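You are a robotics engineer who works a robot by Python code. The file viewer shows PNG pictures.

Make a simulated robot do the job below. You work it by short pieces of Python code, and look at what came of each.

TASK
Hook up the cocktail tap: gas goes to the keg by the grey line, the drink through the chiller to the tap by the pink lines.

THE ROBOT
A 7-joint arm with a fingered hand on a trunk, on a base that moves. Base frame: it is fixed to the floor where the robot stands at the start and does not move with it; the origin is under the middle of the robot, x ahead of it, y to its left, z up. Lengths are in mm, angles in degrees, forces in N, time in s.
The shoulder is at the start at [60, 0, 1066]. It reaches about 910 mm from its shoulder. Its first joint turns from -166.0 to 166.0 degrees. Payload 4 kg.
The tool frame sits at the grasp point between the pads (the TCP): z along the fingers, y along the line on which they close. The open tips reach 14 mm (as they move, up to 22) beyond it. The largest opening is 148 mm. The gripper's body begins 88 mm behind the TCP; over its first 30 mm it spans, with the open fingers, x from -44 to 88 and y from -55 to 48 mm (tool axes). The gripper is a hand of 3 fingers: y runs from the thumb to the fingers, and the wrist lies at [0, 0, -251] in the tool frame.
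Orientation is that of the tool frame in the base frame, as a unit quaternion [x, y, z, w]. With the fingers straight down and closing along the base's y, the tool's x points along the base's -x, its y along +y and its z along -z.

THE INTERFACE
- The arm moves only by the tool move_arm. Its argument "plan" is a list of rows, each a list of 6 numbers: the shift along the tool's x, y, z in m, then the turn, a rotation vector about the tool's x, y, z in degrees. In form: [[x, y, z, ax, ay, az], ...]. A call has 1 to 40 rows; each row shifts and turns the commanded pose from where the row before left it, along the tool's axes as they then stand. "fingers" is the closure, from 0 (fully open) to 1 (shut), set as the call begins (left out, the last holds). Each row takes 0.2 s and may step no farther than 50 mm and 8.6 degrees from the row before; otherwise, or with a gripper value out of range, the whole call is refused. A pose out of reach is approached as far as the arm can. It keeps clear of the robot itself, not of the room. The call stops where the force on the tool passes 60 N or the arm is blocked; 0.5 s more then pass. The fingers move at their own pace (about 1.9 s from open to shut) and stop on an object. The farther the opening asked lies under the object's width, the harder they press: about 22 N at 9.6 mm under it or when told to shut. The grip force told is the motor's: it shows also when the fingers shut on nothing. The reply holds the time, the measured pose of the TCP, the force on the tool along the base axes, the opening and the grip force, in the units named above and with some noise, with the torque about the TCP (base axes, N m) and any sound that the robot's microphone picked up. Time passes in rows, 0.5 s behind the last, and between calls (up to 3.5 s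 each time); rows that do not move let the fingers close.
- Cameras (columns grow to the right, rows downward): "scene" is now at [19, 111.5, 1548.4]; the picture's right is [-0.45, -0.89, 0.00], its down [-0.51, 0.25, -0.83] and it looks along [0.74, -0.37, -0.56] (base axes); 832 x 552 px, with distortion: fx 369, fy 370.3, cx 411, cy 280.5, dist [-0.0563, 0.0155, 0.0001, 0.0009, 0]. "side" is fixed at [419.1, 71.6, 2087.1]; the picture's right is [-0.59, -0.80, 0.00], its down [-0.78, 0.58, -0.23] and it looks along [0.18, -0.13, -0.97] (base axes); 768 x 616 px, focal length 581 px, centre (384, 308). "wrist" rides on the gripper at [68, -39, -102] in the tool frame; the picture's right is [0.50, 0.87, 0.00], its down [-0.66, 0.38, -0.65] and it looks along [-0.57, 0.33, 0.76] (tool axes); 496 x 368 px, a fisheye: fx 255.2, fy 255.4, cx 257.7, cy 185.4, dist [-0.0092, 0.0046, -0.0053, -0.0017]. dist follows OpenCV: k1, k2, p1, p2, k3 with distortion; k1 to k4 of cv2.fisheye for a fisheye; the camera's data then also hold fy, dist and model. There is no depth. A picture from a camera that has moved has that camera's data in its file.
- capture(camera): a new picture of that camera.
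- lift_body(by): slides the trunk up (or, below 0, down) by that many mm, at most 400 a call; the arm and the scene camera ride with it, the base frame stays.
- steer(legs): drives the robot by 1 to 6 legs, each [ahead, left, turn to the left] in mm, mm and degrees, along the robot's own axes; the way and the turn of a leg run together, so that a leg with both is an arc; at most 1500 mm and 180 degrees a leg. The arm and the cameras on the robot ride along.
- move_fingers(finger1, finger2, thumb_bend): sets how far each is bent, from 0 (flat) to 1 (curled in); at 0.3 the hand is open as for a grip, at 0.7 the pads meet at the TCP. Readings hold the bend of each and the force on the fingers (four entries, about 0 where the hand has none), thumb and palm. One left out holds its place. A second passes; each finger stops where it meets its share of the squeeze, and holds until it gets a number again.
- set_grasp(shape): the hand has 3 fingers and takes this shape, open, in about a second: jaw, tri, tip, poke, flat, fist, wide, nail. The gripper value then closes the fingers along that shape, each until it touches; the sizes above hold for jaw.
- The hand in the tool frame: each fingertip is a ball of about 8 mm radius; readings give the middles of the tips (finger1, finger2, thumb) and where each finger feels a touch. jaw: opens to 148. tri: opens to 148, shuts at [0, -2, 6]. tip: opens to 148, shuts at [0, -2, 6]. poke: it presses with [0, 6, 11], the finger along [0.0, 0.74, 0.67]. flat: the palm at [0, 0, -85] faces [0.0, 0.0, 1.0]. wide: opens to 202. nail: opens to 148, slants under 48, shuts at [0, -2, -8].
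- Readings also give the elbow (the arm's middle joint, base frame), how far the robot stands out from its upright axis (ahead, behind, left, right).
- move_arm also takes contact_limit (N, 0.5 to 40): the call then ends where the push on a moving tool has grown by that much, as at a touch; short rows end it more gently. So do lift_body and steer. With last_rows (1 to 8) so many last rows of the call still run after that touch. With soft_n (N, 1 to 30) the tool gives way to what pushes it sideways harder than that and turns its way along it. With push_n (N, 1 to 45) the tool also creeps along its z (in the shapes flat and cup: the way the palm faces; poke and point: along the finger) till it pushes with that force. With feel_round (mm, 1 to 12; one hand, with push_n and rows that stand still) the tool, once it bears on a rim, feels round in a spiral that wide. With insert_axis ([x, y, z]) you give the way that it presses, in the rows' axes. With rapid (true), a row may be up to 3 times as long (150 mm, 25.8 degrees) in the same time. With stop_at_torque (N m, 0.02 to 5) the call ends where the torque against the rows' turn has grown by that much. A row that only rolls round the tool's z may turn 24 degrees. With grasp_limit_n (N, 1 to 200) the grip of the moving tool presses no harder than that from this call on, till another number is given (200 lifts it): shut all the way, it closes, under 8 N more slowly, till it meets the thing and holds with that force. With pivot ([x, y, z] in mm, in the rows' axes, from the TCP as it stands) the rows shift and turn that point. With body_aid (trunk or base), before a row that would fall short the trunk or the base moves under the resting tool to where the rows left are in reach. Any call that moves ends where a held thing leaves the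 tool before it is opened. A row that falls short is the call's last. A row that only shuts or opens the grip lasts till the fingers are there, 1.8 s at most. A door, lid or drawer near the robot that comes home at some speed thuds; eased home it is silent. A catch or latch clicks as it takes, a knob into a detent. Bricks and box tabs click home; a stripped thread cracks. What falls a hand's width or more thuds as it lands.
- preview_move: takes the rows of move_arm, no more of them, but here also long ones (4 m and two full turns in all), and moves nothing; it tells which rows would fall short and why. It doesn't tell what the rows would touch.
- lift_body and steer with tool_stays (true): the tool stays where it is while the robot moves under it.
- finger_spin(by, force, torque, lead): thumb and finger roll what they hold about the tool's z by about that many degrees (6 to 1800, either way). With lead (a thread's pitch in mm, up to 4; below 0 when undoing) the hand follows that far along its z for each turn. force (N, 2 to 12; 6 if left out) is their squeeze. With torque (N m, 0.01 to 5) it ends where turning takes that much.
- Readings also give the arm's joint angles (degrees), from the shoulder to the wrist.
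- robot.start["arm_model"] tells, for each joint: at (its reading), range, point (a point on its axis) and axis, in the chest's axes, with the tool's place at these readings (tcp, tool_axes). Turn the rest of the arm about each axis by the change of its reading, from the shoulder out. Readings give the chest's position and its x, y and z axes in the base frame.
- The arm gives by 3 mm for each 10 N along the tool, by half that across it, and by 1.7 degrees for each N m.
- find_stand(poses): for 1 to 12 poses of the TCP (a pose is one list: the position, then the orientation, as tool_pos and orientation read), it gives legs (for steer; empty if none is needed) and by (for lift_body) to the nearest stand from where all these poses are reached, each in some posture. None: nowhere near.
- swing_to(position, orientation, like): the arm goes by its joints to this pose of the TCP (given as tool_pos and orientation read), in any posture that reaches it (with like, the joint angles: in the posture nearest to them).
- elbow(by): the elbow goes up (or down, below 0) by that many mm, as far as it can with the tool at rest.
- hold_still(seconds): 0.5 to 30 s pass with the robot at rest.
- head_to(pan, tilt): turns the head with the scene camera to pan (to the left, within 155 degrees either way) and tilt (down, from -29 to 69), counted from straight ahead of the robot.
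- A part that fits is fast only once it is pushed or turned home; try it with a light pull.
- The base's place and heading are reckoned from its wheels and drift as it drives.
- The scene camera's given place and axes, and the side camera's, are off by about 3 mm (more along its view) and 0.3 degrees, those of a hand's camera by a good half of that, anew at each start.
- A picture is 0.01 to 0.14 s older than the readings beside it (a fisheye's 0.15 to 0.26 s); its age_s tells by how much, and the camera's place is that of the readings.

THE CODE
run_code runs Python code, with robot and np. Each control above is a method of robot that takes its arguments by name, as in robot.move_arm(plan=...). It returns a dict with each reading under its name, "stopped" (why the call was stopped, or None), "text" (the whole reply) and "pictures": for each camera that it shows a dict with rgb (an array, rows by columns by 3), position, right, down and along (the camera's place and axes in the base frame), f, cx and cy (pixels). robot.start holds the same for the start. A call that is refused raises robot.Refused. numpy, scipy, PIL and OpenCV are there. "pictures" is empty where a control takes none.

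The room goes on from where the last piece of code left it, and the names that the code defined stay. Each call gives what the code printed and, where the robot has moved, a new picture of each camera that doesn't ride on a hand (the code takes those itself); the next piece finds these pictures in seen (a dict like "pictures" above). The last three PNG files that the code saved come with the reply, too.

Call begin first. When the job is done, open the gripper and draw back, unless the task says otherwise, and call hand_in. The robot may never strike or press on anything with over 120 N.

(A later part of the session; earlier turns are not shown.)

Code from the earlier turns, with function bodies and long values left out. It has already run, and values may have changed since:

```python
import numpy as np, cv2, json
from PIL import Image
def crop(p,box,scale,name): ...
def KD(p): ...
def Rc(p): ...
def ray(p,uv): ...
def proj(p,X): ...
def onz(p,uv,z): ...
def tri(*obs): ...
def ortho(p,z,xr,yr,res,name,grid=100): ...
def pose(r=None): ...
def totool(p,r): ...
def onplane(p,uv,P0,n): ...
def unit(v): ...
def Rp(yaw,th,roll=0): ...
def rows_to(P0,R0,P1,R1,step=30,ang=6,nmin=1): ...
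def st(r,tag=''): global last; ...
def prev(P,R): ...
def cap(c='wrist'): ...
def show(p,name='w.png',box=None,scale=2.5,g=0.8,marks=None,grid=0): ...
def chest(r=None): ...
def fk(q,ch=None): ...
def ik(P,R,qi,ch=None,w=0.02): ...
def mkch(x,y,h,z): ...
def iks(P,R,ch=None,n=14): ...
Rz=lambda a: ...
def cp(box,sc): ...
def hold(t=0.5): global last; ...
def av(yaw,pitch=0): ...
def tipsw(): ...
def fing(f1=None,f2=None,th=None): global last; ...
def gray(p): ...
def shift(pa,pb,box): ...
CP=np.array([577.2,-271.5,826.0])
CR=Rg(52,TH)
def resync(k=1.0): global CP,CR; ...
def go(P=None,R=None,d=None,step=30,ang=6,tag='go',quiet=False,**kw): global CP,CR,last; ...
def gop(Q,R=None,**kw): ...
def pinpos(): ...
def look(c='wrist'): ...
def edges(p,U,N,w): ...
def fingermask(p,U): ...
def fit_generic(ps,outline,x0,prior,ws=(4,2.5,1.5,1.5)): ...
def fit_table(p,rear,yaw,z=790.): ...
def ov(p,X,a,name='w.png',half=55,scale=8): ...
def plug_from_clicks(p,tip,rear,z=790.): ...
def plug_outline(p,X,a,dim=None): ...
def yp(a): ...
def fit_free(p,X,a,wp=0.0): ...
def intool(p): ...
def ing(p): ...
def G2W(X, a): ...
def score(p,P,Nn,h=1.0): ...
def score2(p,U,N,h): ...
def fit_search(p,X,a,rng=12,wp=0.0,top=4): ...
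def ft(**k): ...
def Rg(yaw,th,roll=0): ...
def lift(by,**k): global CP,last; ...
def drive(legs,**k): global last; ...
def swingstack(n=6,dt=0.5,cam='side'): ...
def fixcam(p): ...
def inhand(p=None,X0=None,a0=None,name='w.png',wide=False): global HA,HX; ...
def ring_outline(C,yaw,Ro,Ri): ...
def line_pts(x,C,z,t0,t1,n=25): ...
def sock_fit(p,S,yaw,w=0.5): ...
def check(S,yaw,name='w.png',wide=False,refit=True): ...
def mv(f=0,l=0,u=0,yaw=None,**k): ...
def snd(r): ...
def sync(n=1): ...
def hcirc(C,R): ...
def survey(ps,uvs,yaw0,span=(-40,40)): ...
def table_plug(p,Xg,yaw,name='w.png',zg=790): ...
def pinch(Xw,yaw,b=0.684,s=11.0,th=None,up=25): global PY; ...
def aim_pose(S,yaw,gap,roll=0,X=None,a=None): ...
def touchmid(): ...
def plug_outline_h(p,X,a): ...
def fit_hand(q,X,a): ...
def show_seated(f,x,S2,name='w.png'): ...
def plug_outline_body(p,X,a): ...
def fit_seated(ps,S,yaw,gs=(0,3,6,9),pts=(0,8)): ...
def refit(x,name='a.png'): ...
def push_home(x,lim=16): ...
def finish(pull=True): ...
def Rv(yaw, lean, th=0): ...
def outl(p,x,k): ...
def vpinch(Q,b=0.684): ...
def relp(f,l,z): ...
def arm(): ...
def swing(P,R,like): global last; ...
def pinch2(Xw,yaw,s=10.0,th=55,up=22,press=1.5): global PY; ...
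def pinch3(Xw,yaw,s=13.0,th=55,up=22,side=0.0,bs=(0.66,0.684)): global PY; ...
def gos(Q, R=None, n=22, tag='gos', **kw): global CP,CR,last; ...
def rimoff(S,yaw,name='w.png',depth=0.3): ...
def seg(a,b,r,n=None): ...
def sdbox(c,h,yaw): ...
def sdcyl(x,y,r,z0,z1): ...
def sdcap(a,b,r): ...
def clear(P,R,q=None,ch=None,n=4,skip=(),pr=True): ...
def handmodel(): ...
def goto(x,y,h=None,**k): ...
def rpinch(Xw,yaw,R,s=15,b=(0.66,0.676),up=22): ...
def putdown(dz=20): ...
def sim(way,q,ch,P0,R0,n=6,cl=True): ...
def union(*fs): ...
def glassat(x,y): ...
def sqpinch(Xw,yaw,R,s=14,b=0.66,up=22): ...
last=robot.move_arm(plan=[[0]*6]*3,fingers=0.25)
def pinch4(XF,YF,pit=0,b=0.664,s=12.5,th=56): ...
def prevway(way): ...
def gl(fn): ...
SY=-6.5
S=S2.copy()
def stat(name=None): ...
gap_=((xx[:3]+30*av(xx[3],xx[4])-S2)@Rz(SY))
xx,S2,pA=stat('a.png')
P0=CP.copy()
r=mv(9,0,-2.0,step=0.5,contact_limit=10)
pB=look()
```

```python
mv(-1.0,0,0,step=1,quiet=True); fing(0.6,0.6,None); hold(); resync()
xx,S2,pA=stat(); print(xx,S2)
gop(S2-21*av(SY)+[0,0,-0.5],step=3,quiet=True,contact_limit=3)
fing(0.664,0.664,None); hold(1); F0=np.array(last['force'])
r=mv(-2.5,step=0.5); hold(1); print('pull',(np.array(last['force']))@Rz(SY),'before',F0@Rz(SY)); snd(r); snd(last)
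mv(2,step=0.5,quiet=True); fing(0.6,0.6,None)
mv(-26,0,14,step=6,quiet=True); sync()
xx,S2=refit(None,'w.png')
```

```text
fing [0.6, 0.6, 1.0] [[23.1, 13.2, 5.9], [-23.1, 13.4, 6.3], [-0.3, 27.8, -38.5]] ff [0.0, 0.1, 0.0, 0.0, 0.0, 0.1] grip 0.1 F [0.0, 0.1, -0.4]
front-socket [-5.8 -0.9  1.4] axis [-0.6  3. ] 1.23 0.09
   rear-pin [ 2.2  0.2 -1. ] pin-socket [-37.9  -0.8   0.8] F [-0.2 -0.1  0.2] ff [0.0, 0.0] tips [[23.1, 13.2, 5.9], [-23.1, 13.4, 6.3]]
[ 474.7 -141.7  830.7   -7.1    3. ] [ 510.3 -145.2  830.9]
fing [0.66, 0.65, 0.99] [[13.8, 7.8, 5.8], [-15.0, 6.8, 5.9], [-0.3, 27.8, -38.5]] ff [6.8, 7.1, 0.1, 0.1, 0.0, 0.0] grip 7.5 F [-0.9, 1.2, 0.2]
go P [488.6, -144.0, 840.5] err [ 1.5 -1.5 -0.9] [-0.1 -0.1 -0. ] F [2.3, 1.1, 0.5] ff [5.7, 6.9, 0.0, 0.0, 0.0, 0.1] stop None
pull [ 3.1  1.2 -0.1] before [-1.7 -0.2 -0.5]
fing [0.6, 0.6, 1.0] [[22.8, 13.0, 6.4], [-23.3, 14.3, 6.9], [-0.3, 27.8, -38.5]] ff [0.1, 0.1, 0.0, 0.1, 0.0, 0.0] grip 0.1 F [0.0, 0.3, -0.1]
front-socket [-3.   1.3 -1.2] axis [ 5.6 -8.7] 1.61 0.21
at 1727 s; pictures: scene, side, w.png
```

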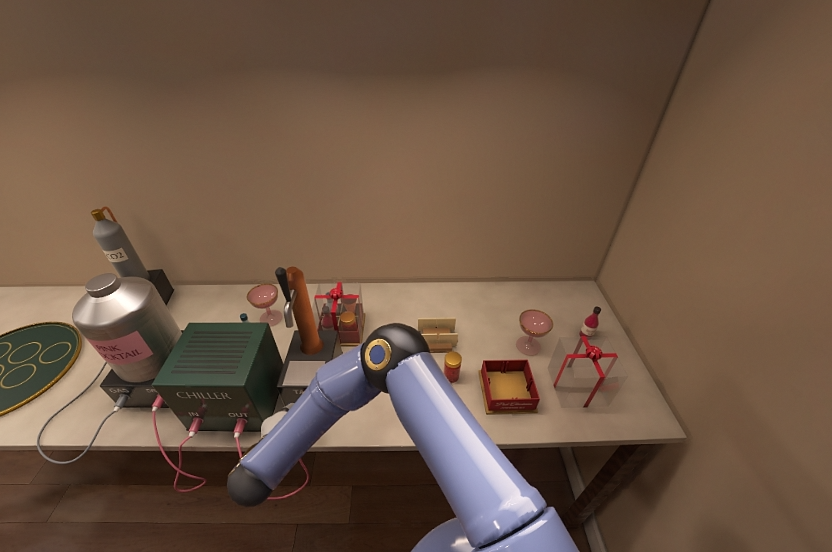

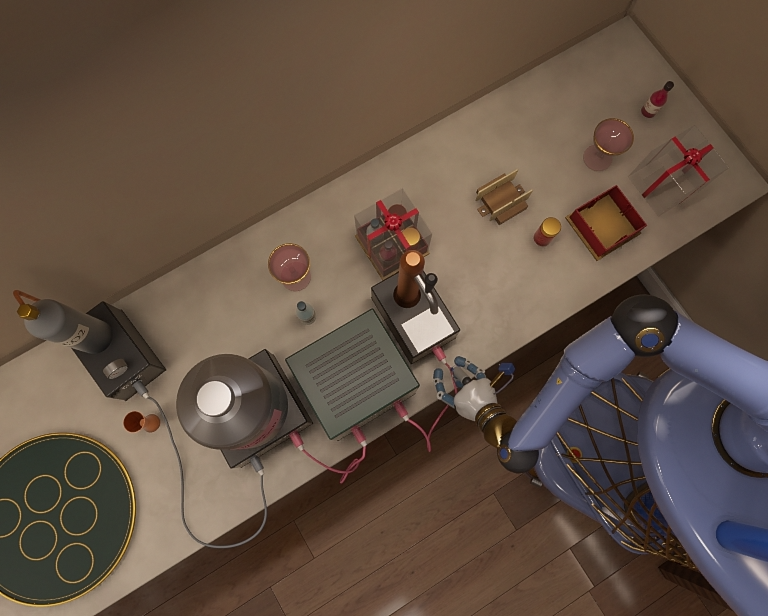

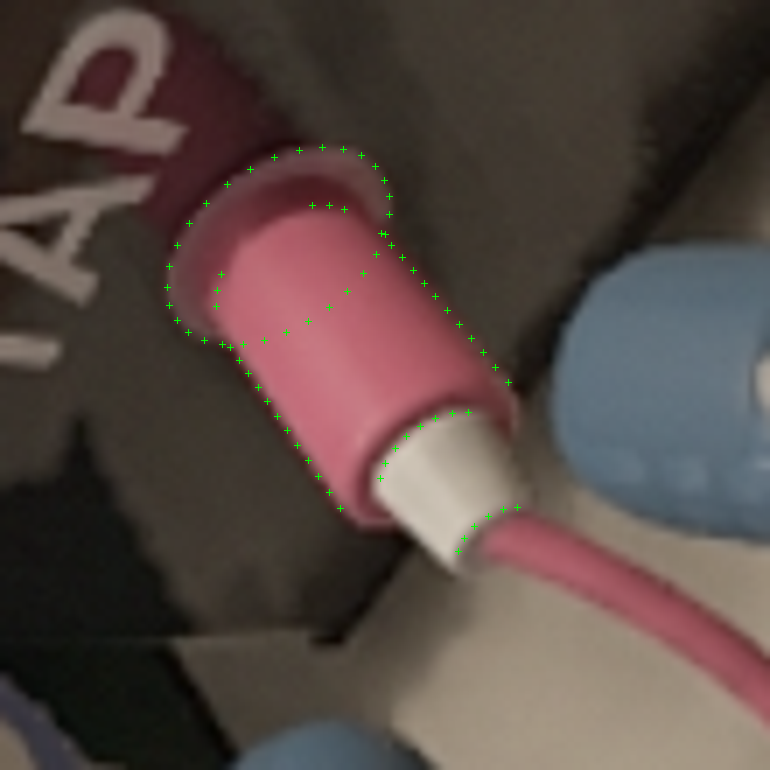

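```python
pA=look(); fA=fixcam(pA); SA=sock_fit(pA,S,SY)[0]
mv(-5,0,35,step=10,quiet=True)
Rv=Rp(SY,32); Qv=np.array([478,-135,872.])
sim([(Qv,Rv)],np.array(last['joint angles']),chest(),CP,CR)
gop(Qv,Rv,step=8,ang=3,contact_limit=3)
pB=look(); fB=fixcam(pB); SB=sock_fit(pB,S,SY)[0]; print(SA,SB)
ims=[]
for f_,S_ in ((fA,SA),(fB,SB)):
    c=proj(f_,S_-18*av(SY))
    ims.append(show(f_,None,box=(c[0]-45,c[1]-45,c[0]+45,c[1]+45),scale=8,g=0.65,marks=proj(f_,plug_outline_body(f_,S_-30*av(SY),av(SY))[0]))[:710,:710])
Image.fromarray(np.hstack(ims)).save('w.png')
```

```text
[ 478. -135.  872.] [ -15.   73.   64.   92. -106.   73.  -68.] 0.0 el [ 329. -418. 1226.] wr [ 351. -121. 1095.] d 510.0   f2-chiller 24, palm-chiller 34, f2-tapbase 35
go P [480.4, -135.6, 881.1] err [-2.2 -0.1 -0.9] [0.6 0.1 0.4] F [-0.2, -0.7, 0.1] ff [0.0, 0.0, 0.1, 0.1, 0.0, 0.1] stop None
[ 509.8 -145.9  831.7] [ 519.5 -141.2  811.8]
at 1731 s; pictures: scene, side, w.png
```

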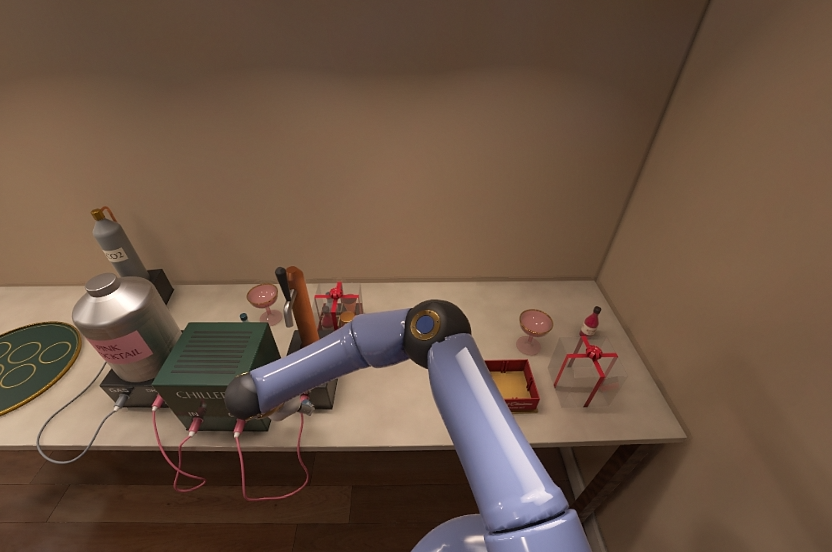

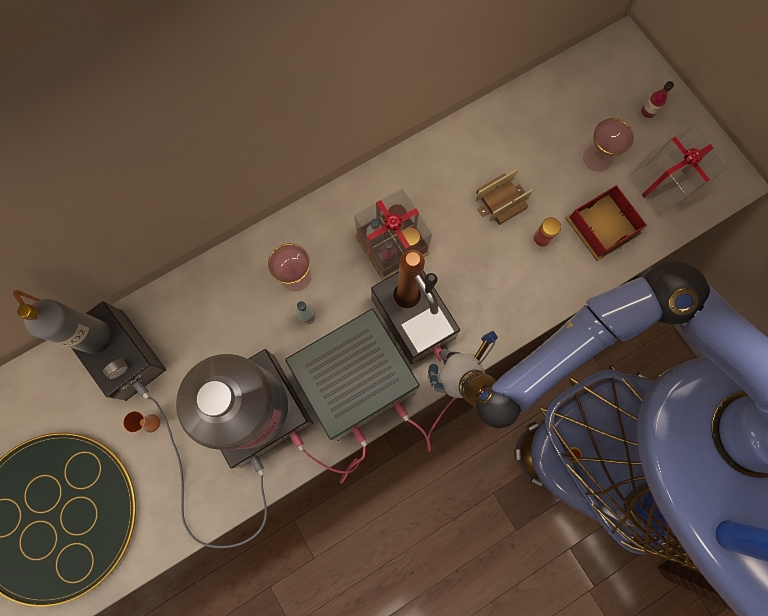

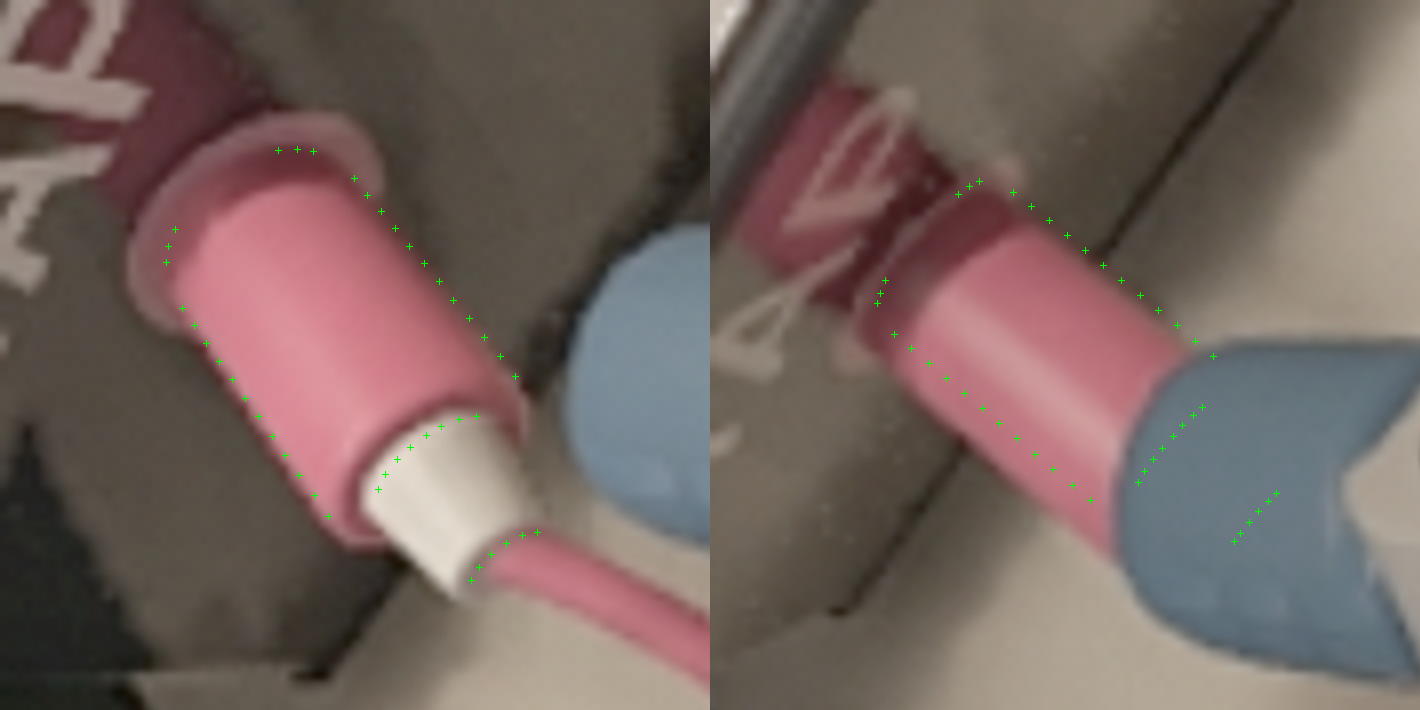

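```python
gop([420,-150,930],Rp(SY,40),step=15,contact_limit=4)
way=[([300,-170,1020],Rp(SY,40))]
prevway(way); sim(way,np.array(last['joint angles']),chest(),CP,CR)
gop(*way[0],step=25); snd(last)
last=robot.move_arm(plan=[[0,0,0,0,0,0]]*8,fingers=0.0); print(last['opening'],last['bend'],last['stopped']); hold(1); resync()
ps=cap('side'); s0=robot.start['pictures']['side']
Image.fromarray(np.hstack([s0['rgb'],ps['rgb']])).save('a.png')
A_=cv2.GaussianBlur(s0['rgb'].astype(float),(0,0),1); B_=cv2.GaussianBlur(ps['rgb'].astype(float),(0,0),1)
B_*=A_.mean((0,1))/B_.mean((0,1))
Image.fromarray(np.clip(128+2*(B_-A_),0,255).astype(np.uint8)).resize((1536,1232)).save('b.png')
```

```text
go P [422.8, -151.1, 940.9] err [-0.4 -0.7  0.4] [0.3 0.2 0.2] F [0.0, -0.1, -0.1] ff [0.0, 0.1, 0.0, 0.1, 0.0, 0.1] stop None
every row is in reach
fingertips at the last pose, as now bent (base frame): [[294.0, -194.0, 1017.0], [299.0, -148.0, 1017.0], [257.0, -167.0, 1041.0]]
[ 300 -170 1020] [-15.  50.  80. 123. -90.  90. -45.] 0.0 el [ 266. -424. 1353.] wr [ 143. -152. 1223.] d 379.0   f2-chiller 86, thumb-chiller 111, f1-chiller 126
go P [302.2, -171.8, 1029.3] err [-1.  -1.4 -1.2] [0.4 0.1 0.4] F [-0.5, 0.2, 1.0] ff [0.0, 0.0, 0.0, 0.1, 0.0, 0.0] stop None
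147.0 [0.3, 0.3, 0.3] None
at 1741 s; pictures: scene, side, a.png, b.png
```

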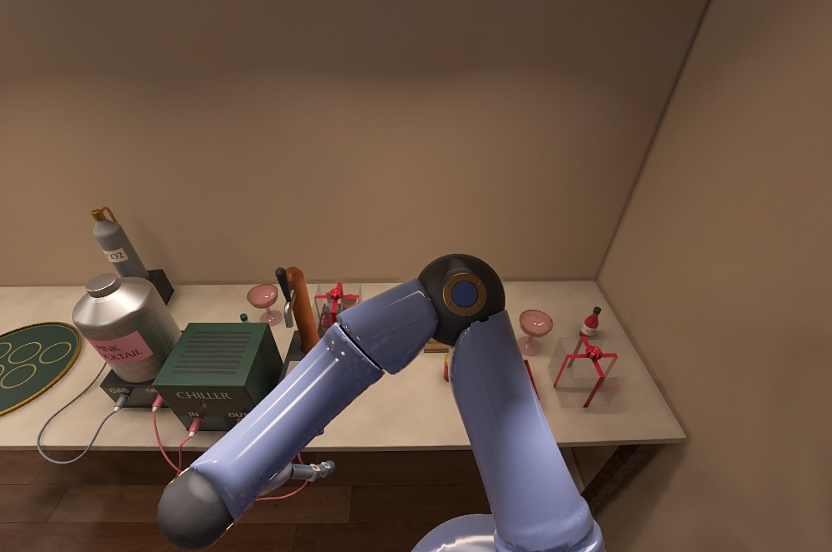

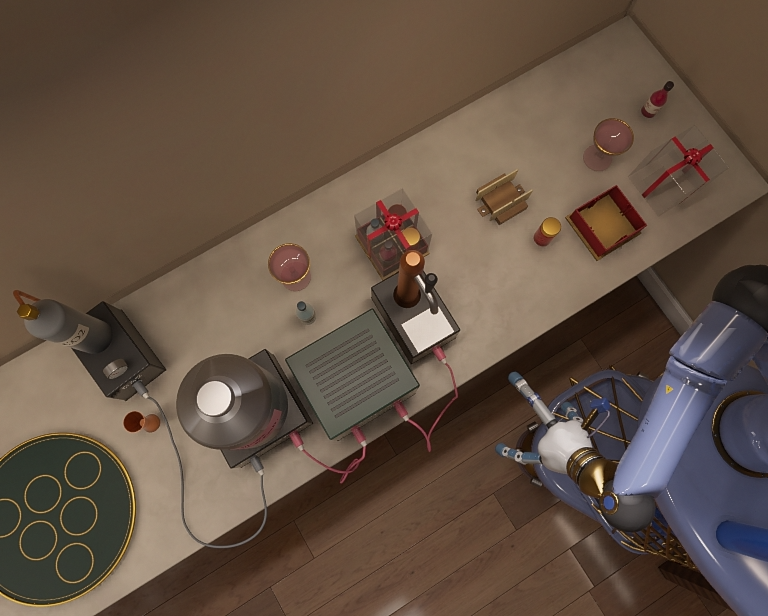

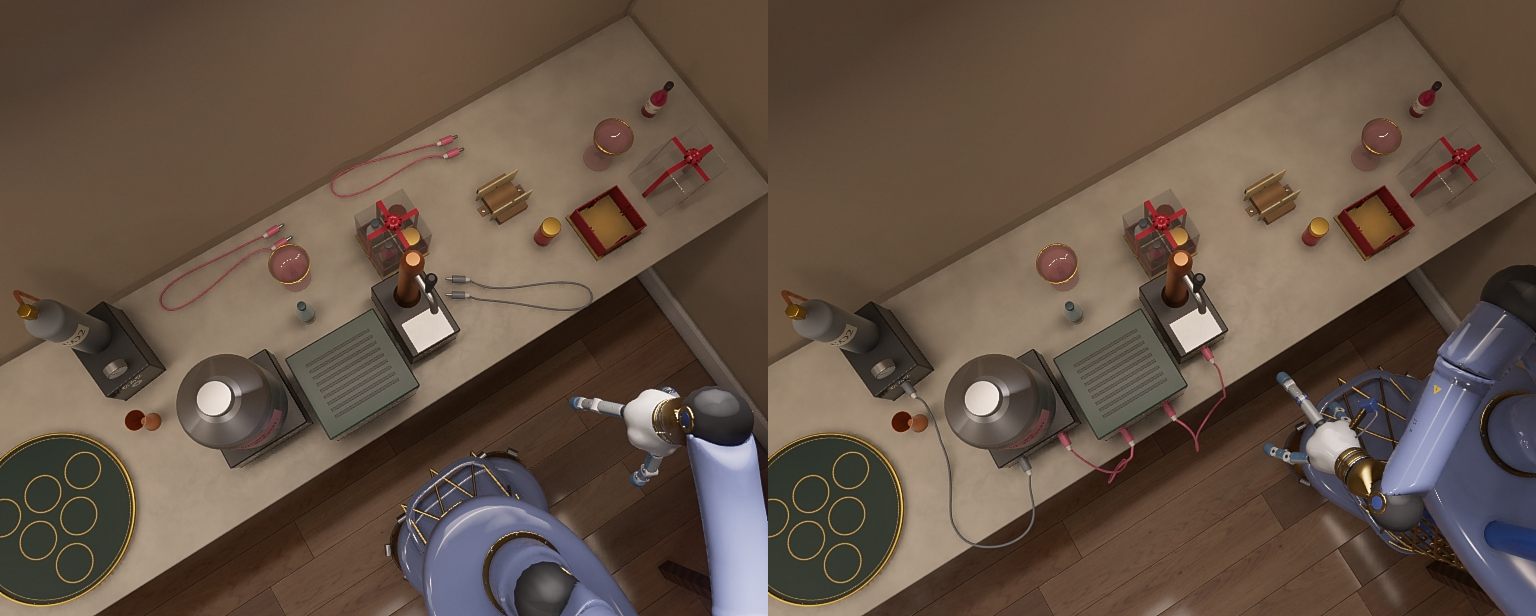

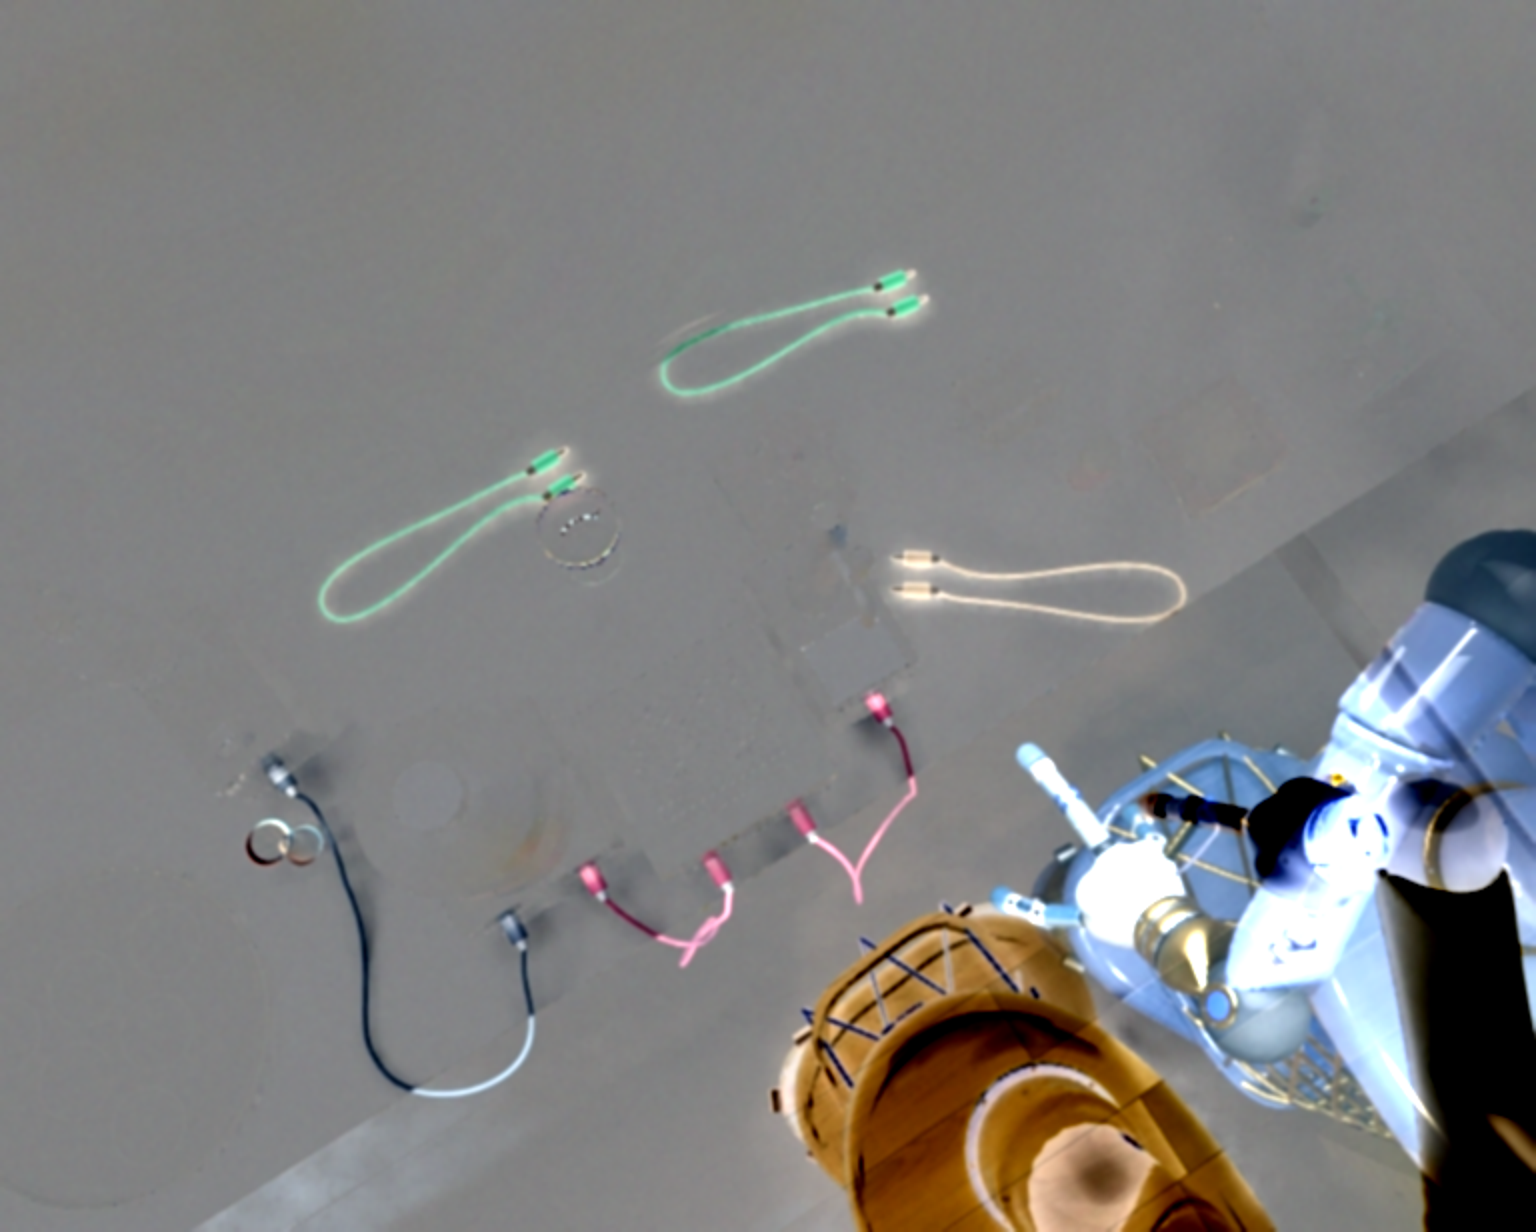

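```python
hold(5); snd(last); print(last['finger forces'],last['force'])
p=look(); show(p,'w.png',scale=2.4)
ps=cap('side'); show(ps,'a.png',box=(100,320,480,560),scale=4,g=0.7);
pc=cap('scene'); show(pc,'b.png',box=(20,330,340,520),scale=4.5,g=0.7);
```

```text
[0.1, 0.0, 0.0, 0.1, 0.1, 0.0] [0.2, -0.4, 0.9]
at 1747 s; pictures: scene, side, w.png, a.png, b.png
```

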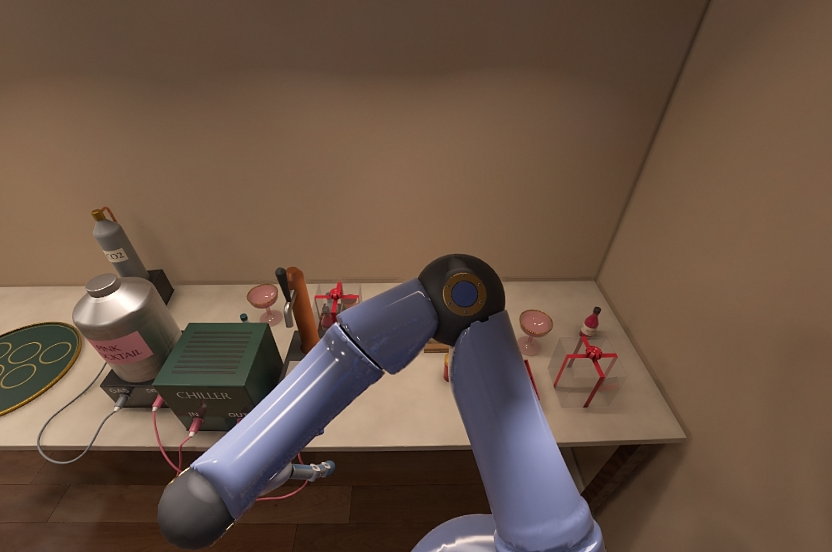

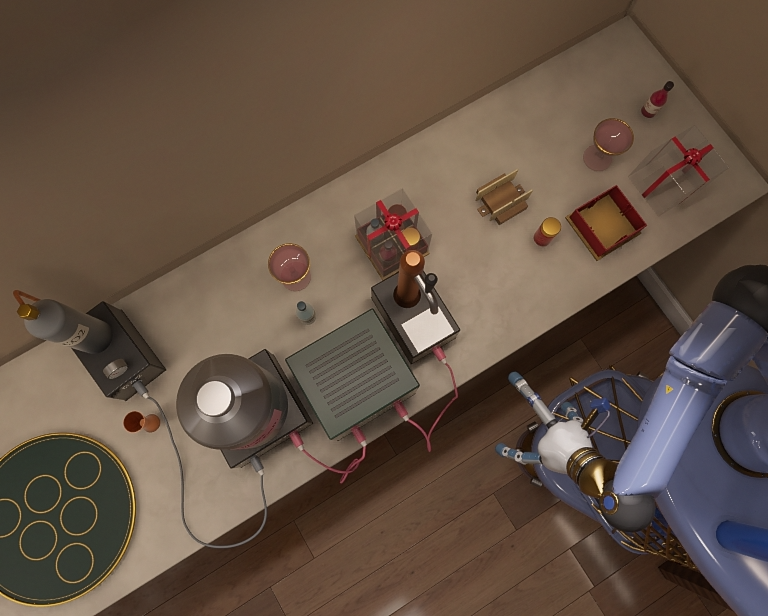

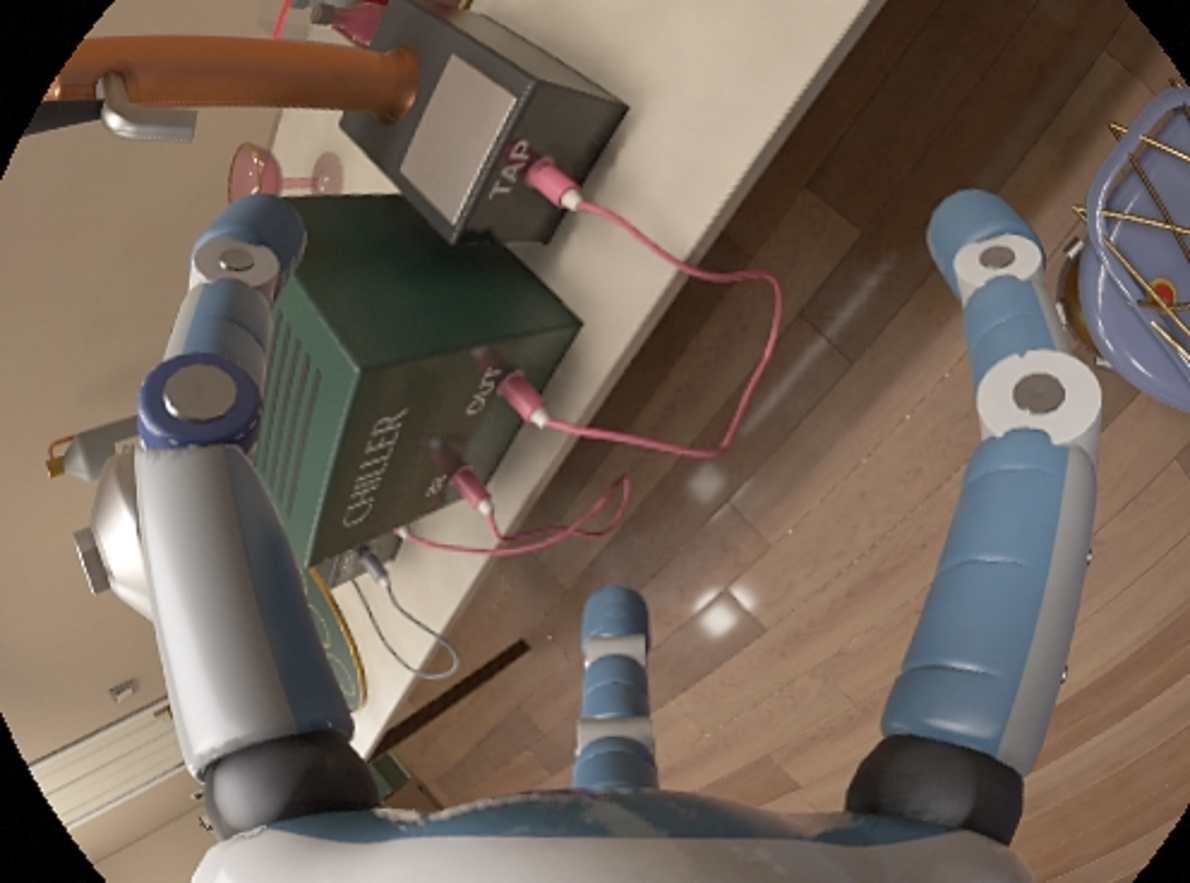

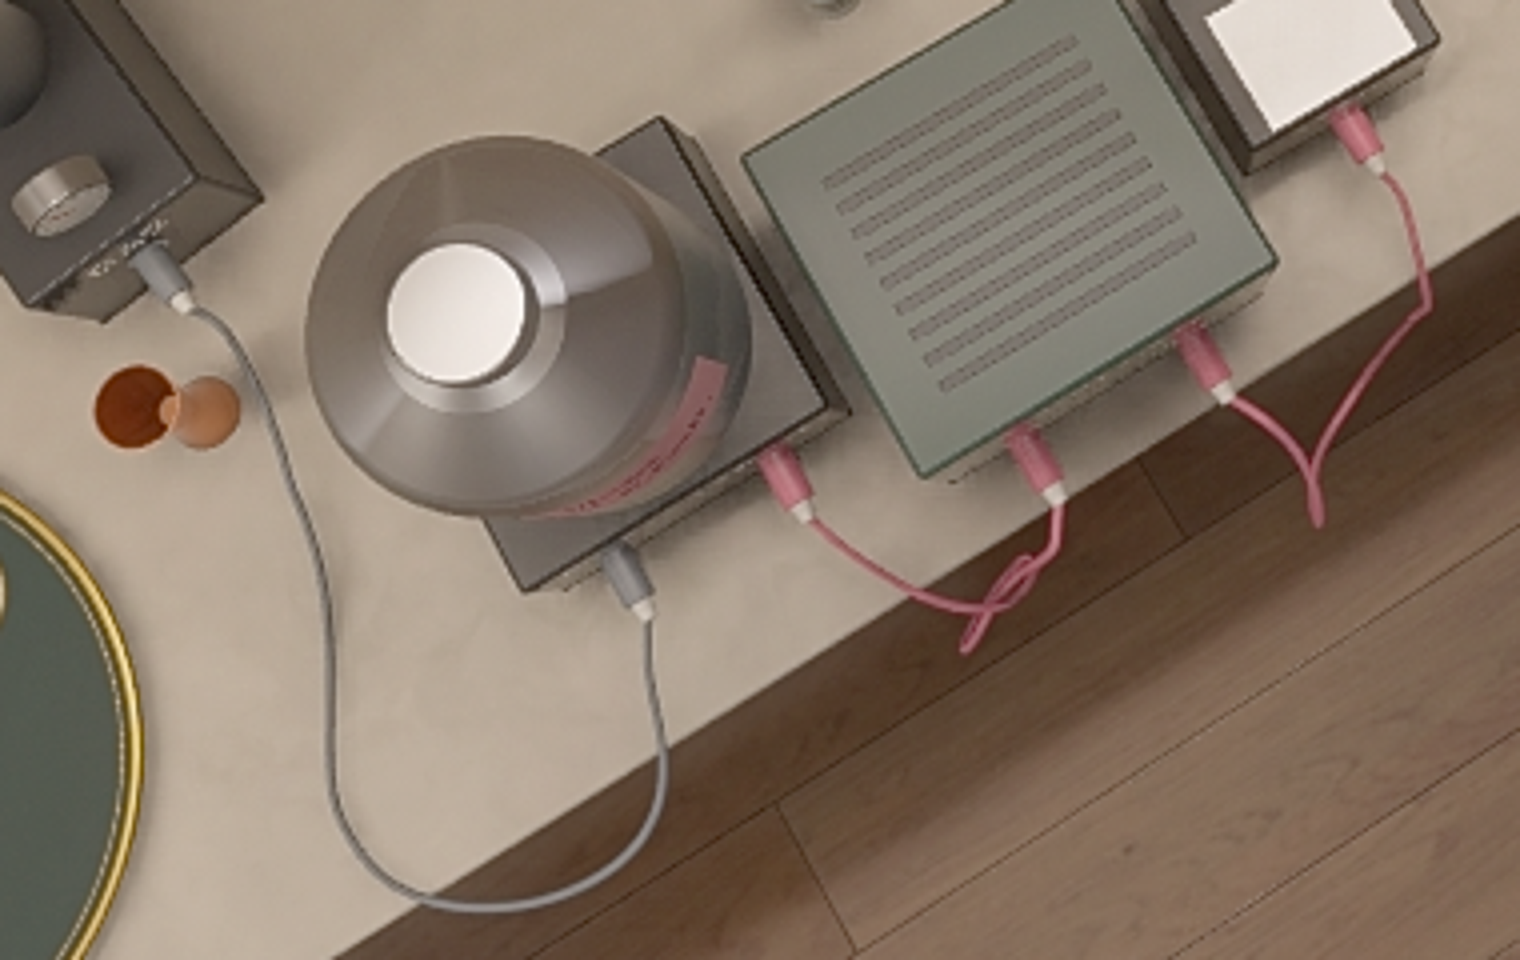

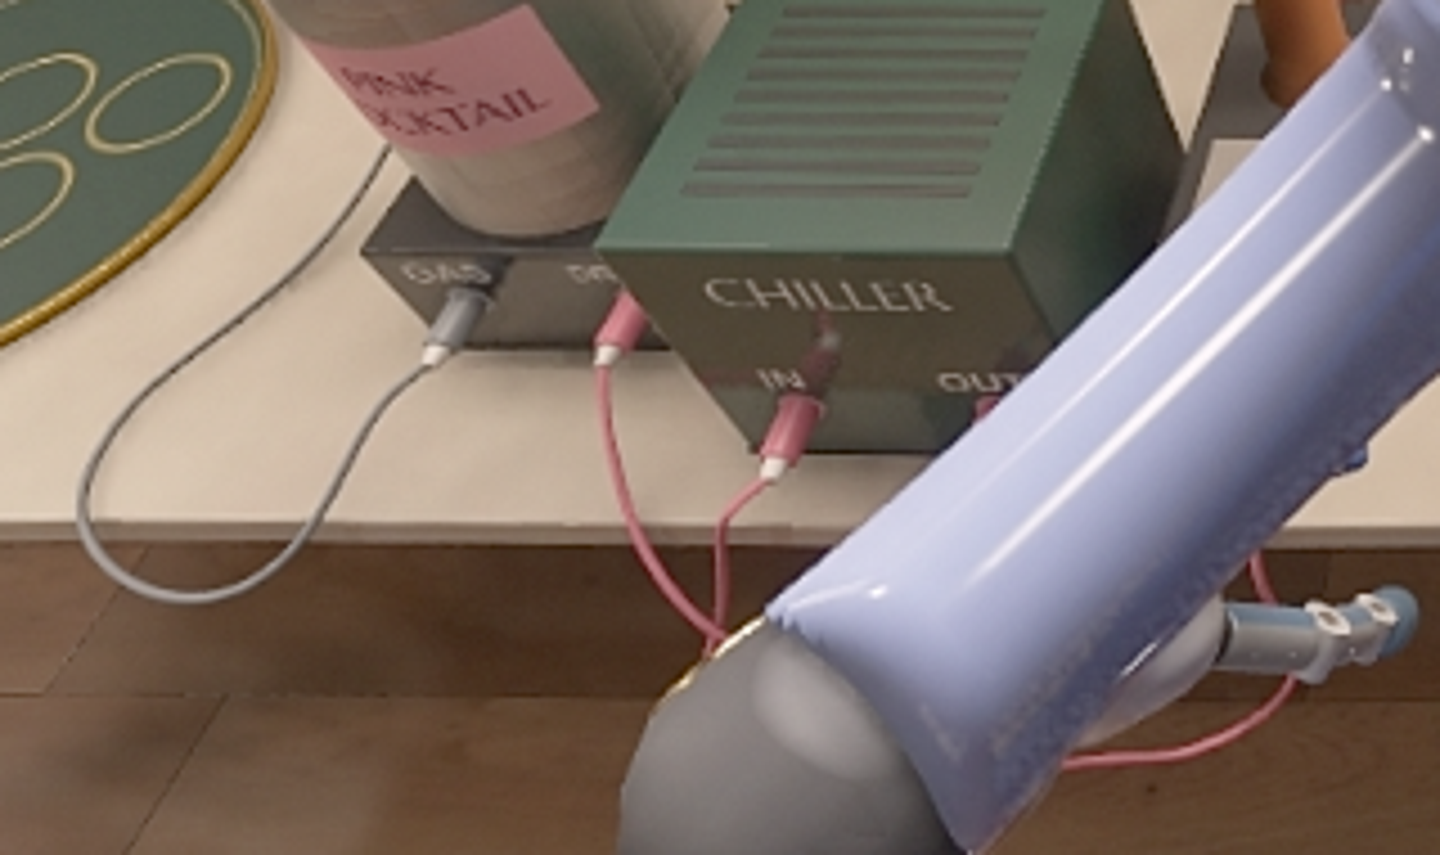

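Request:
hand_in()

```text
Handed in.
```

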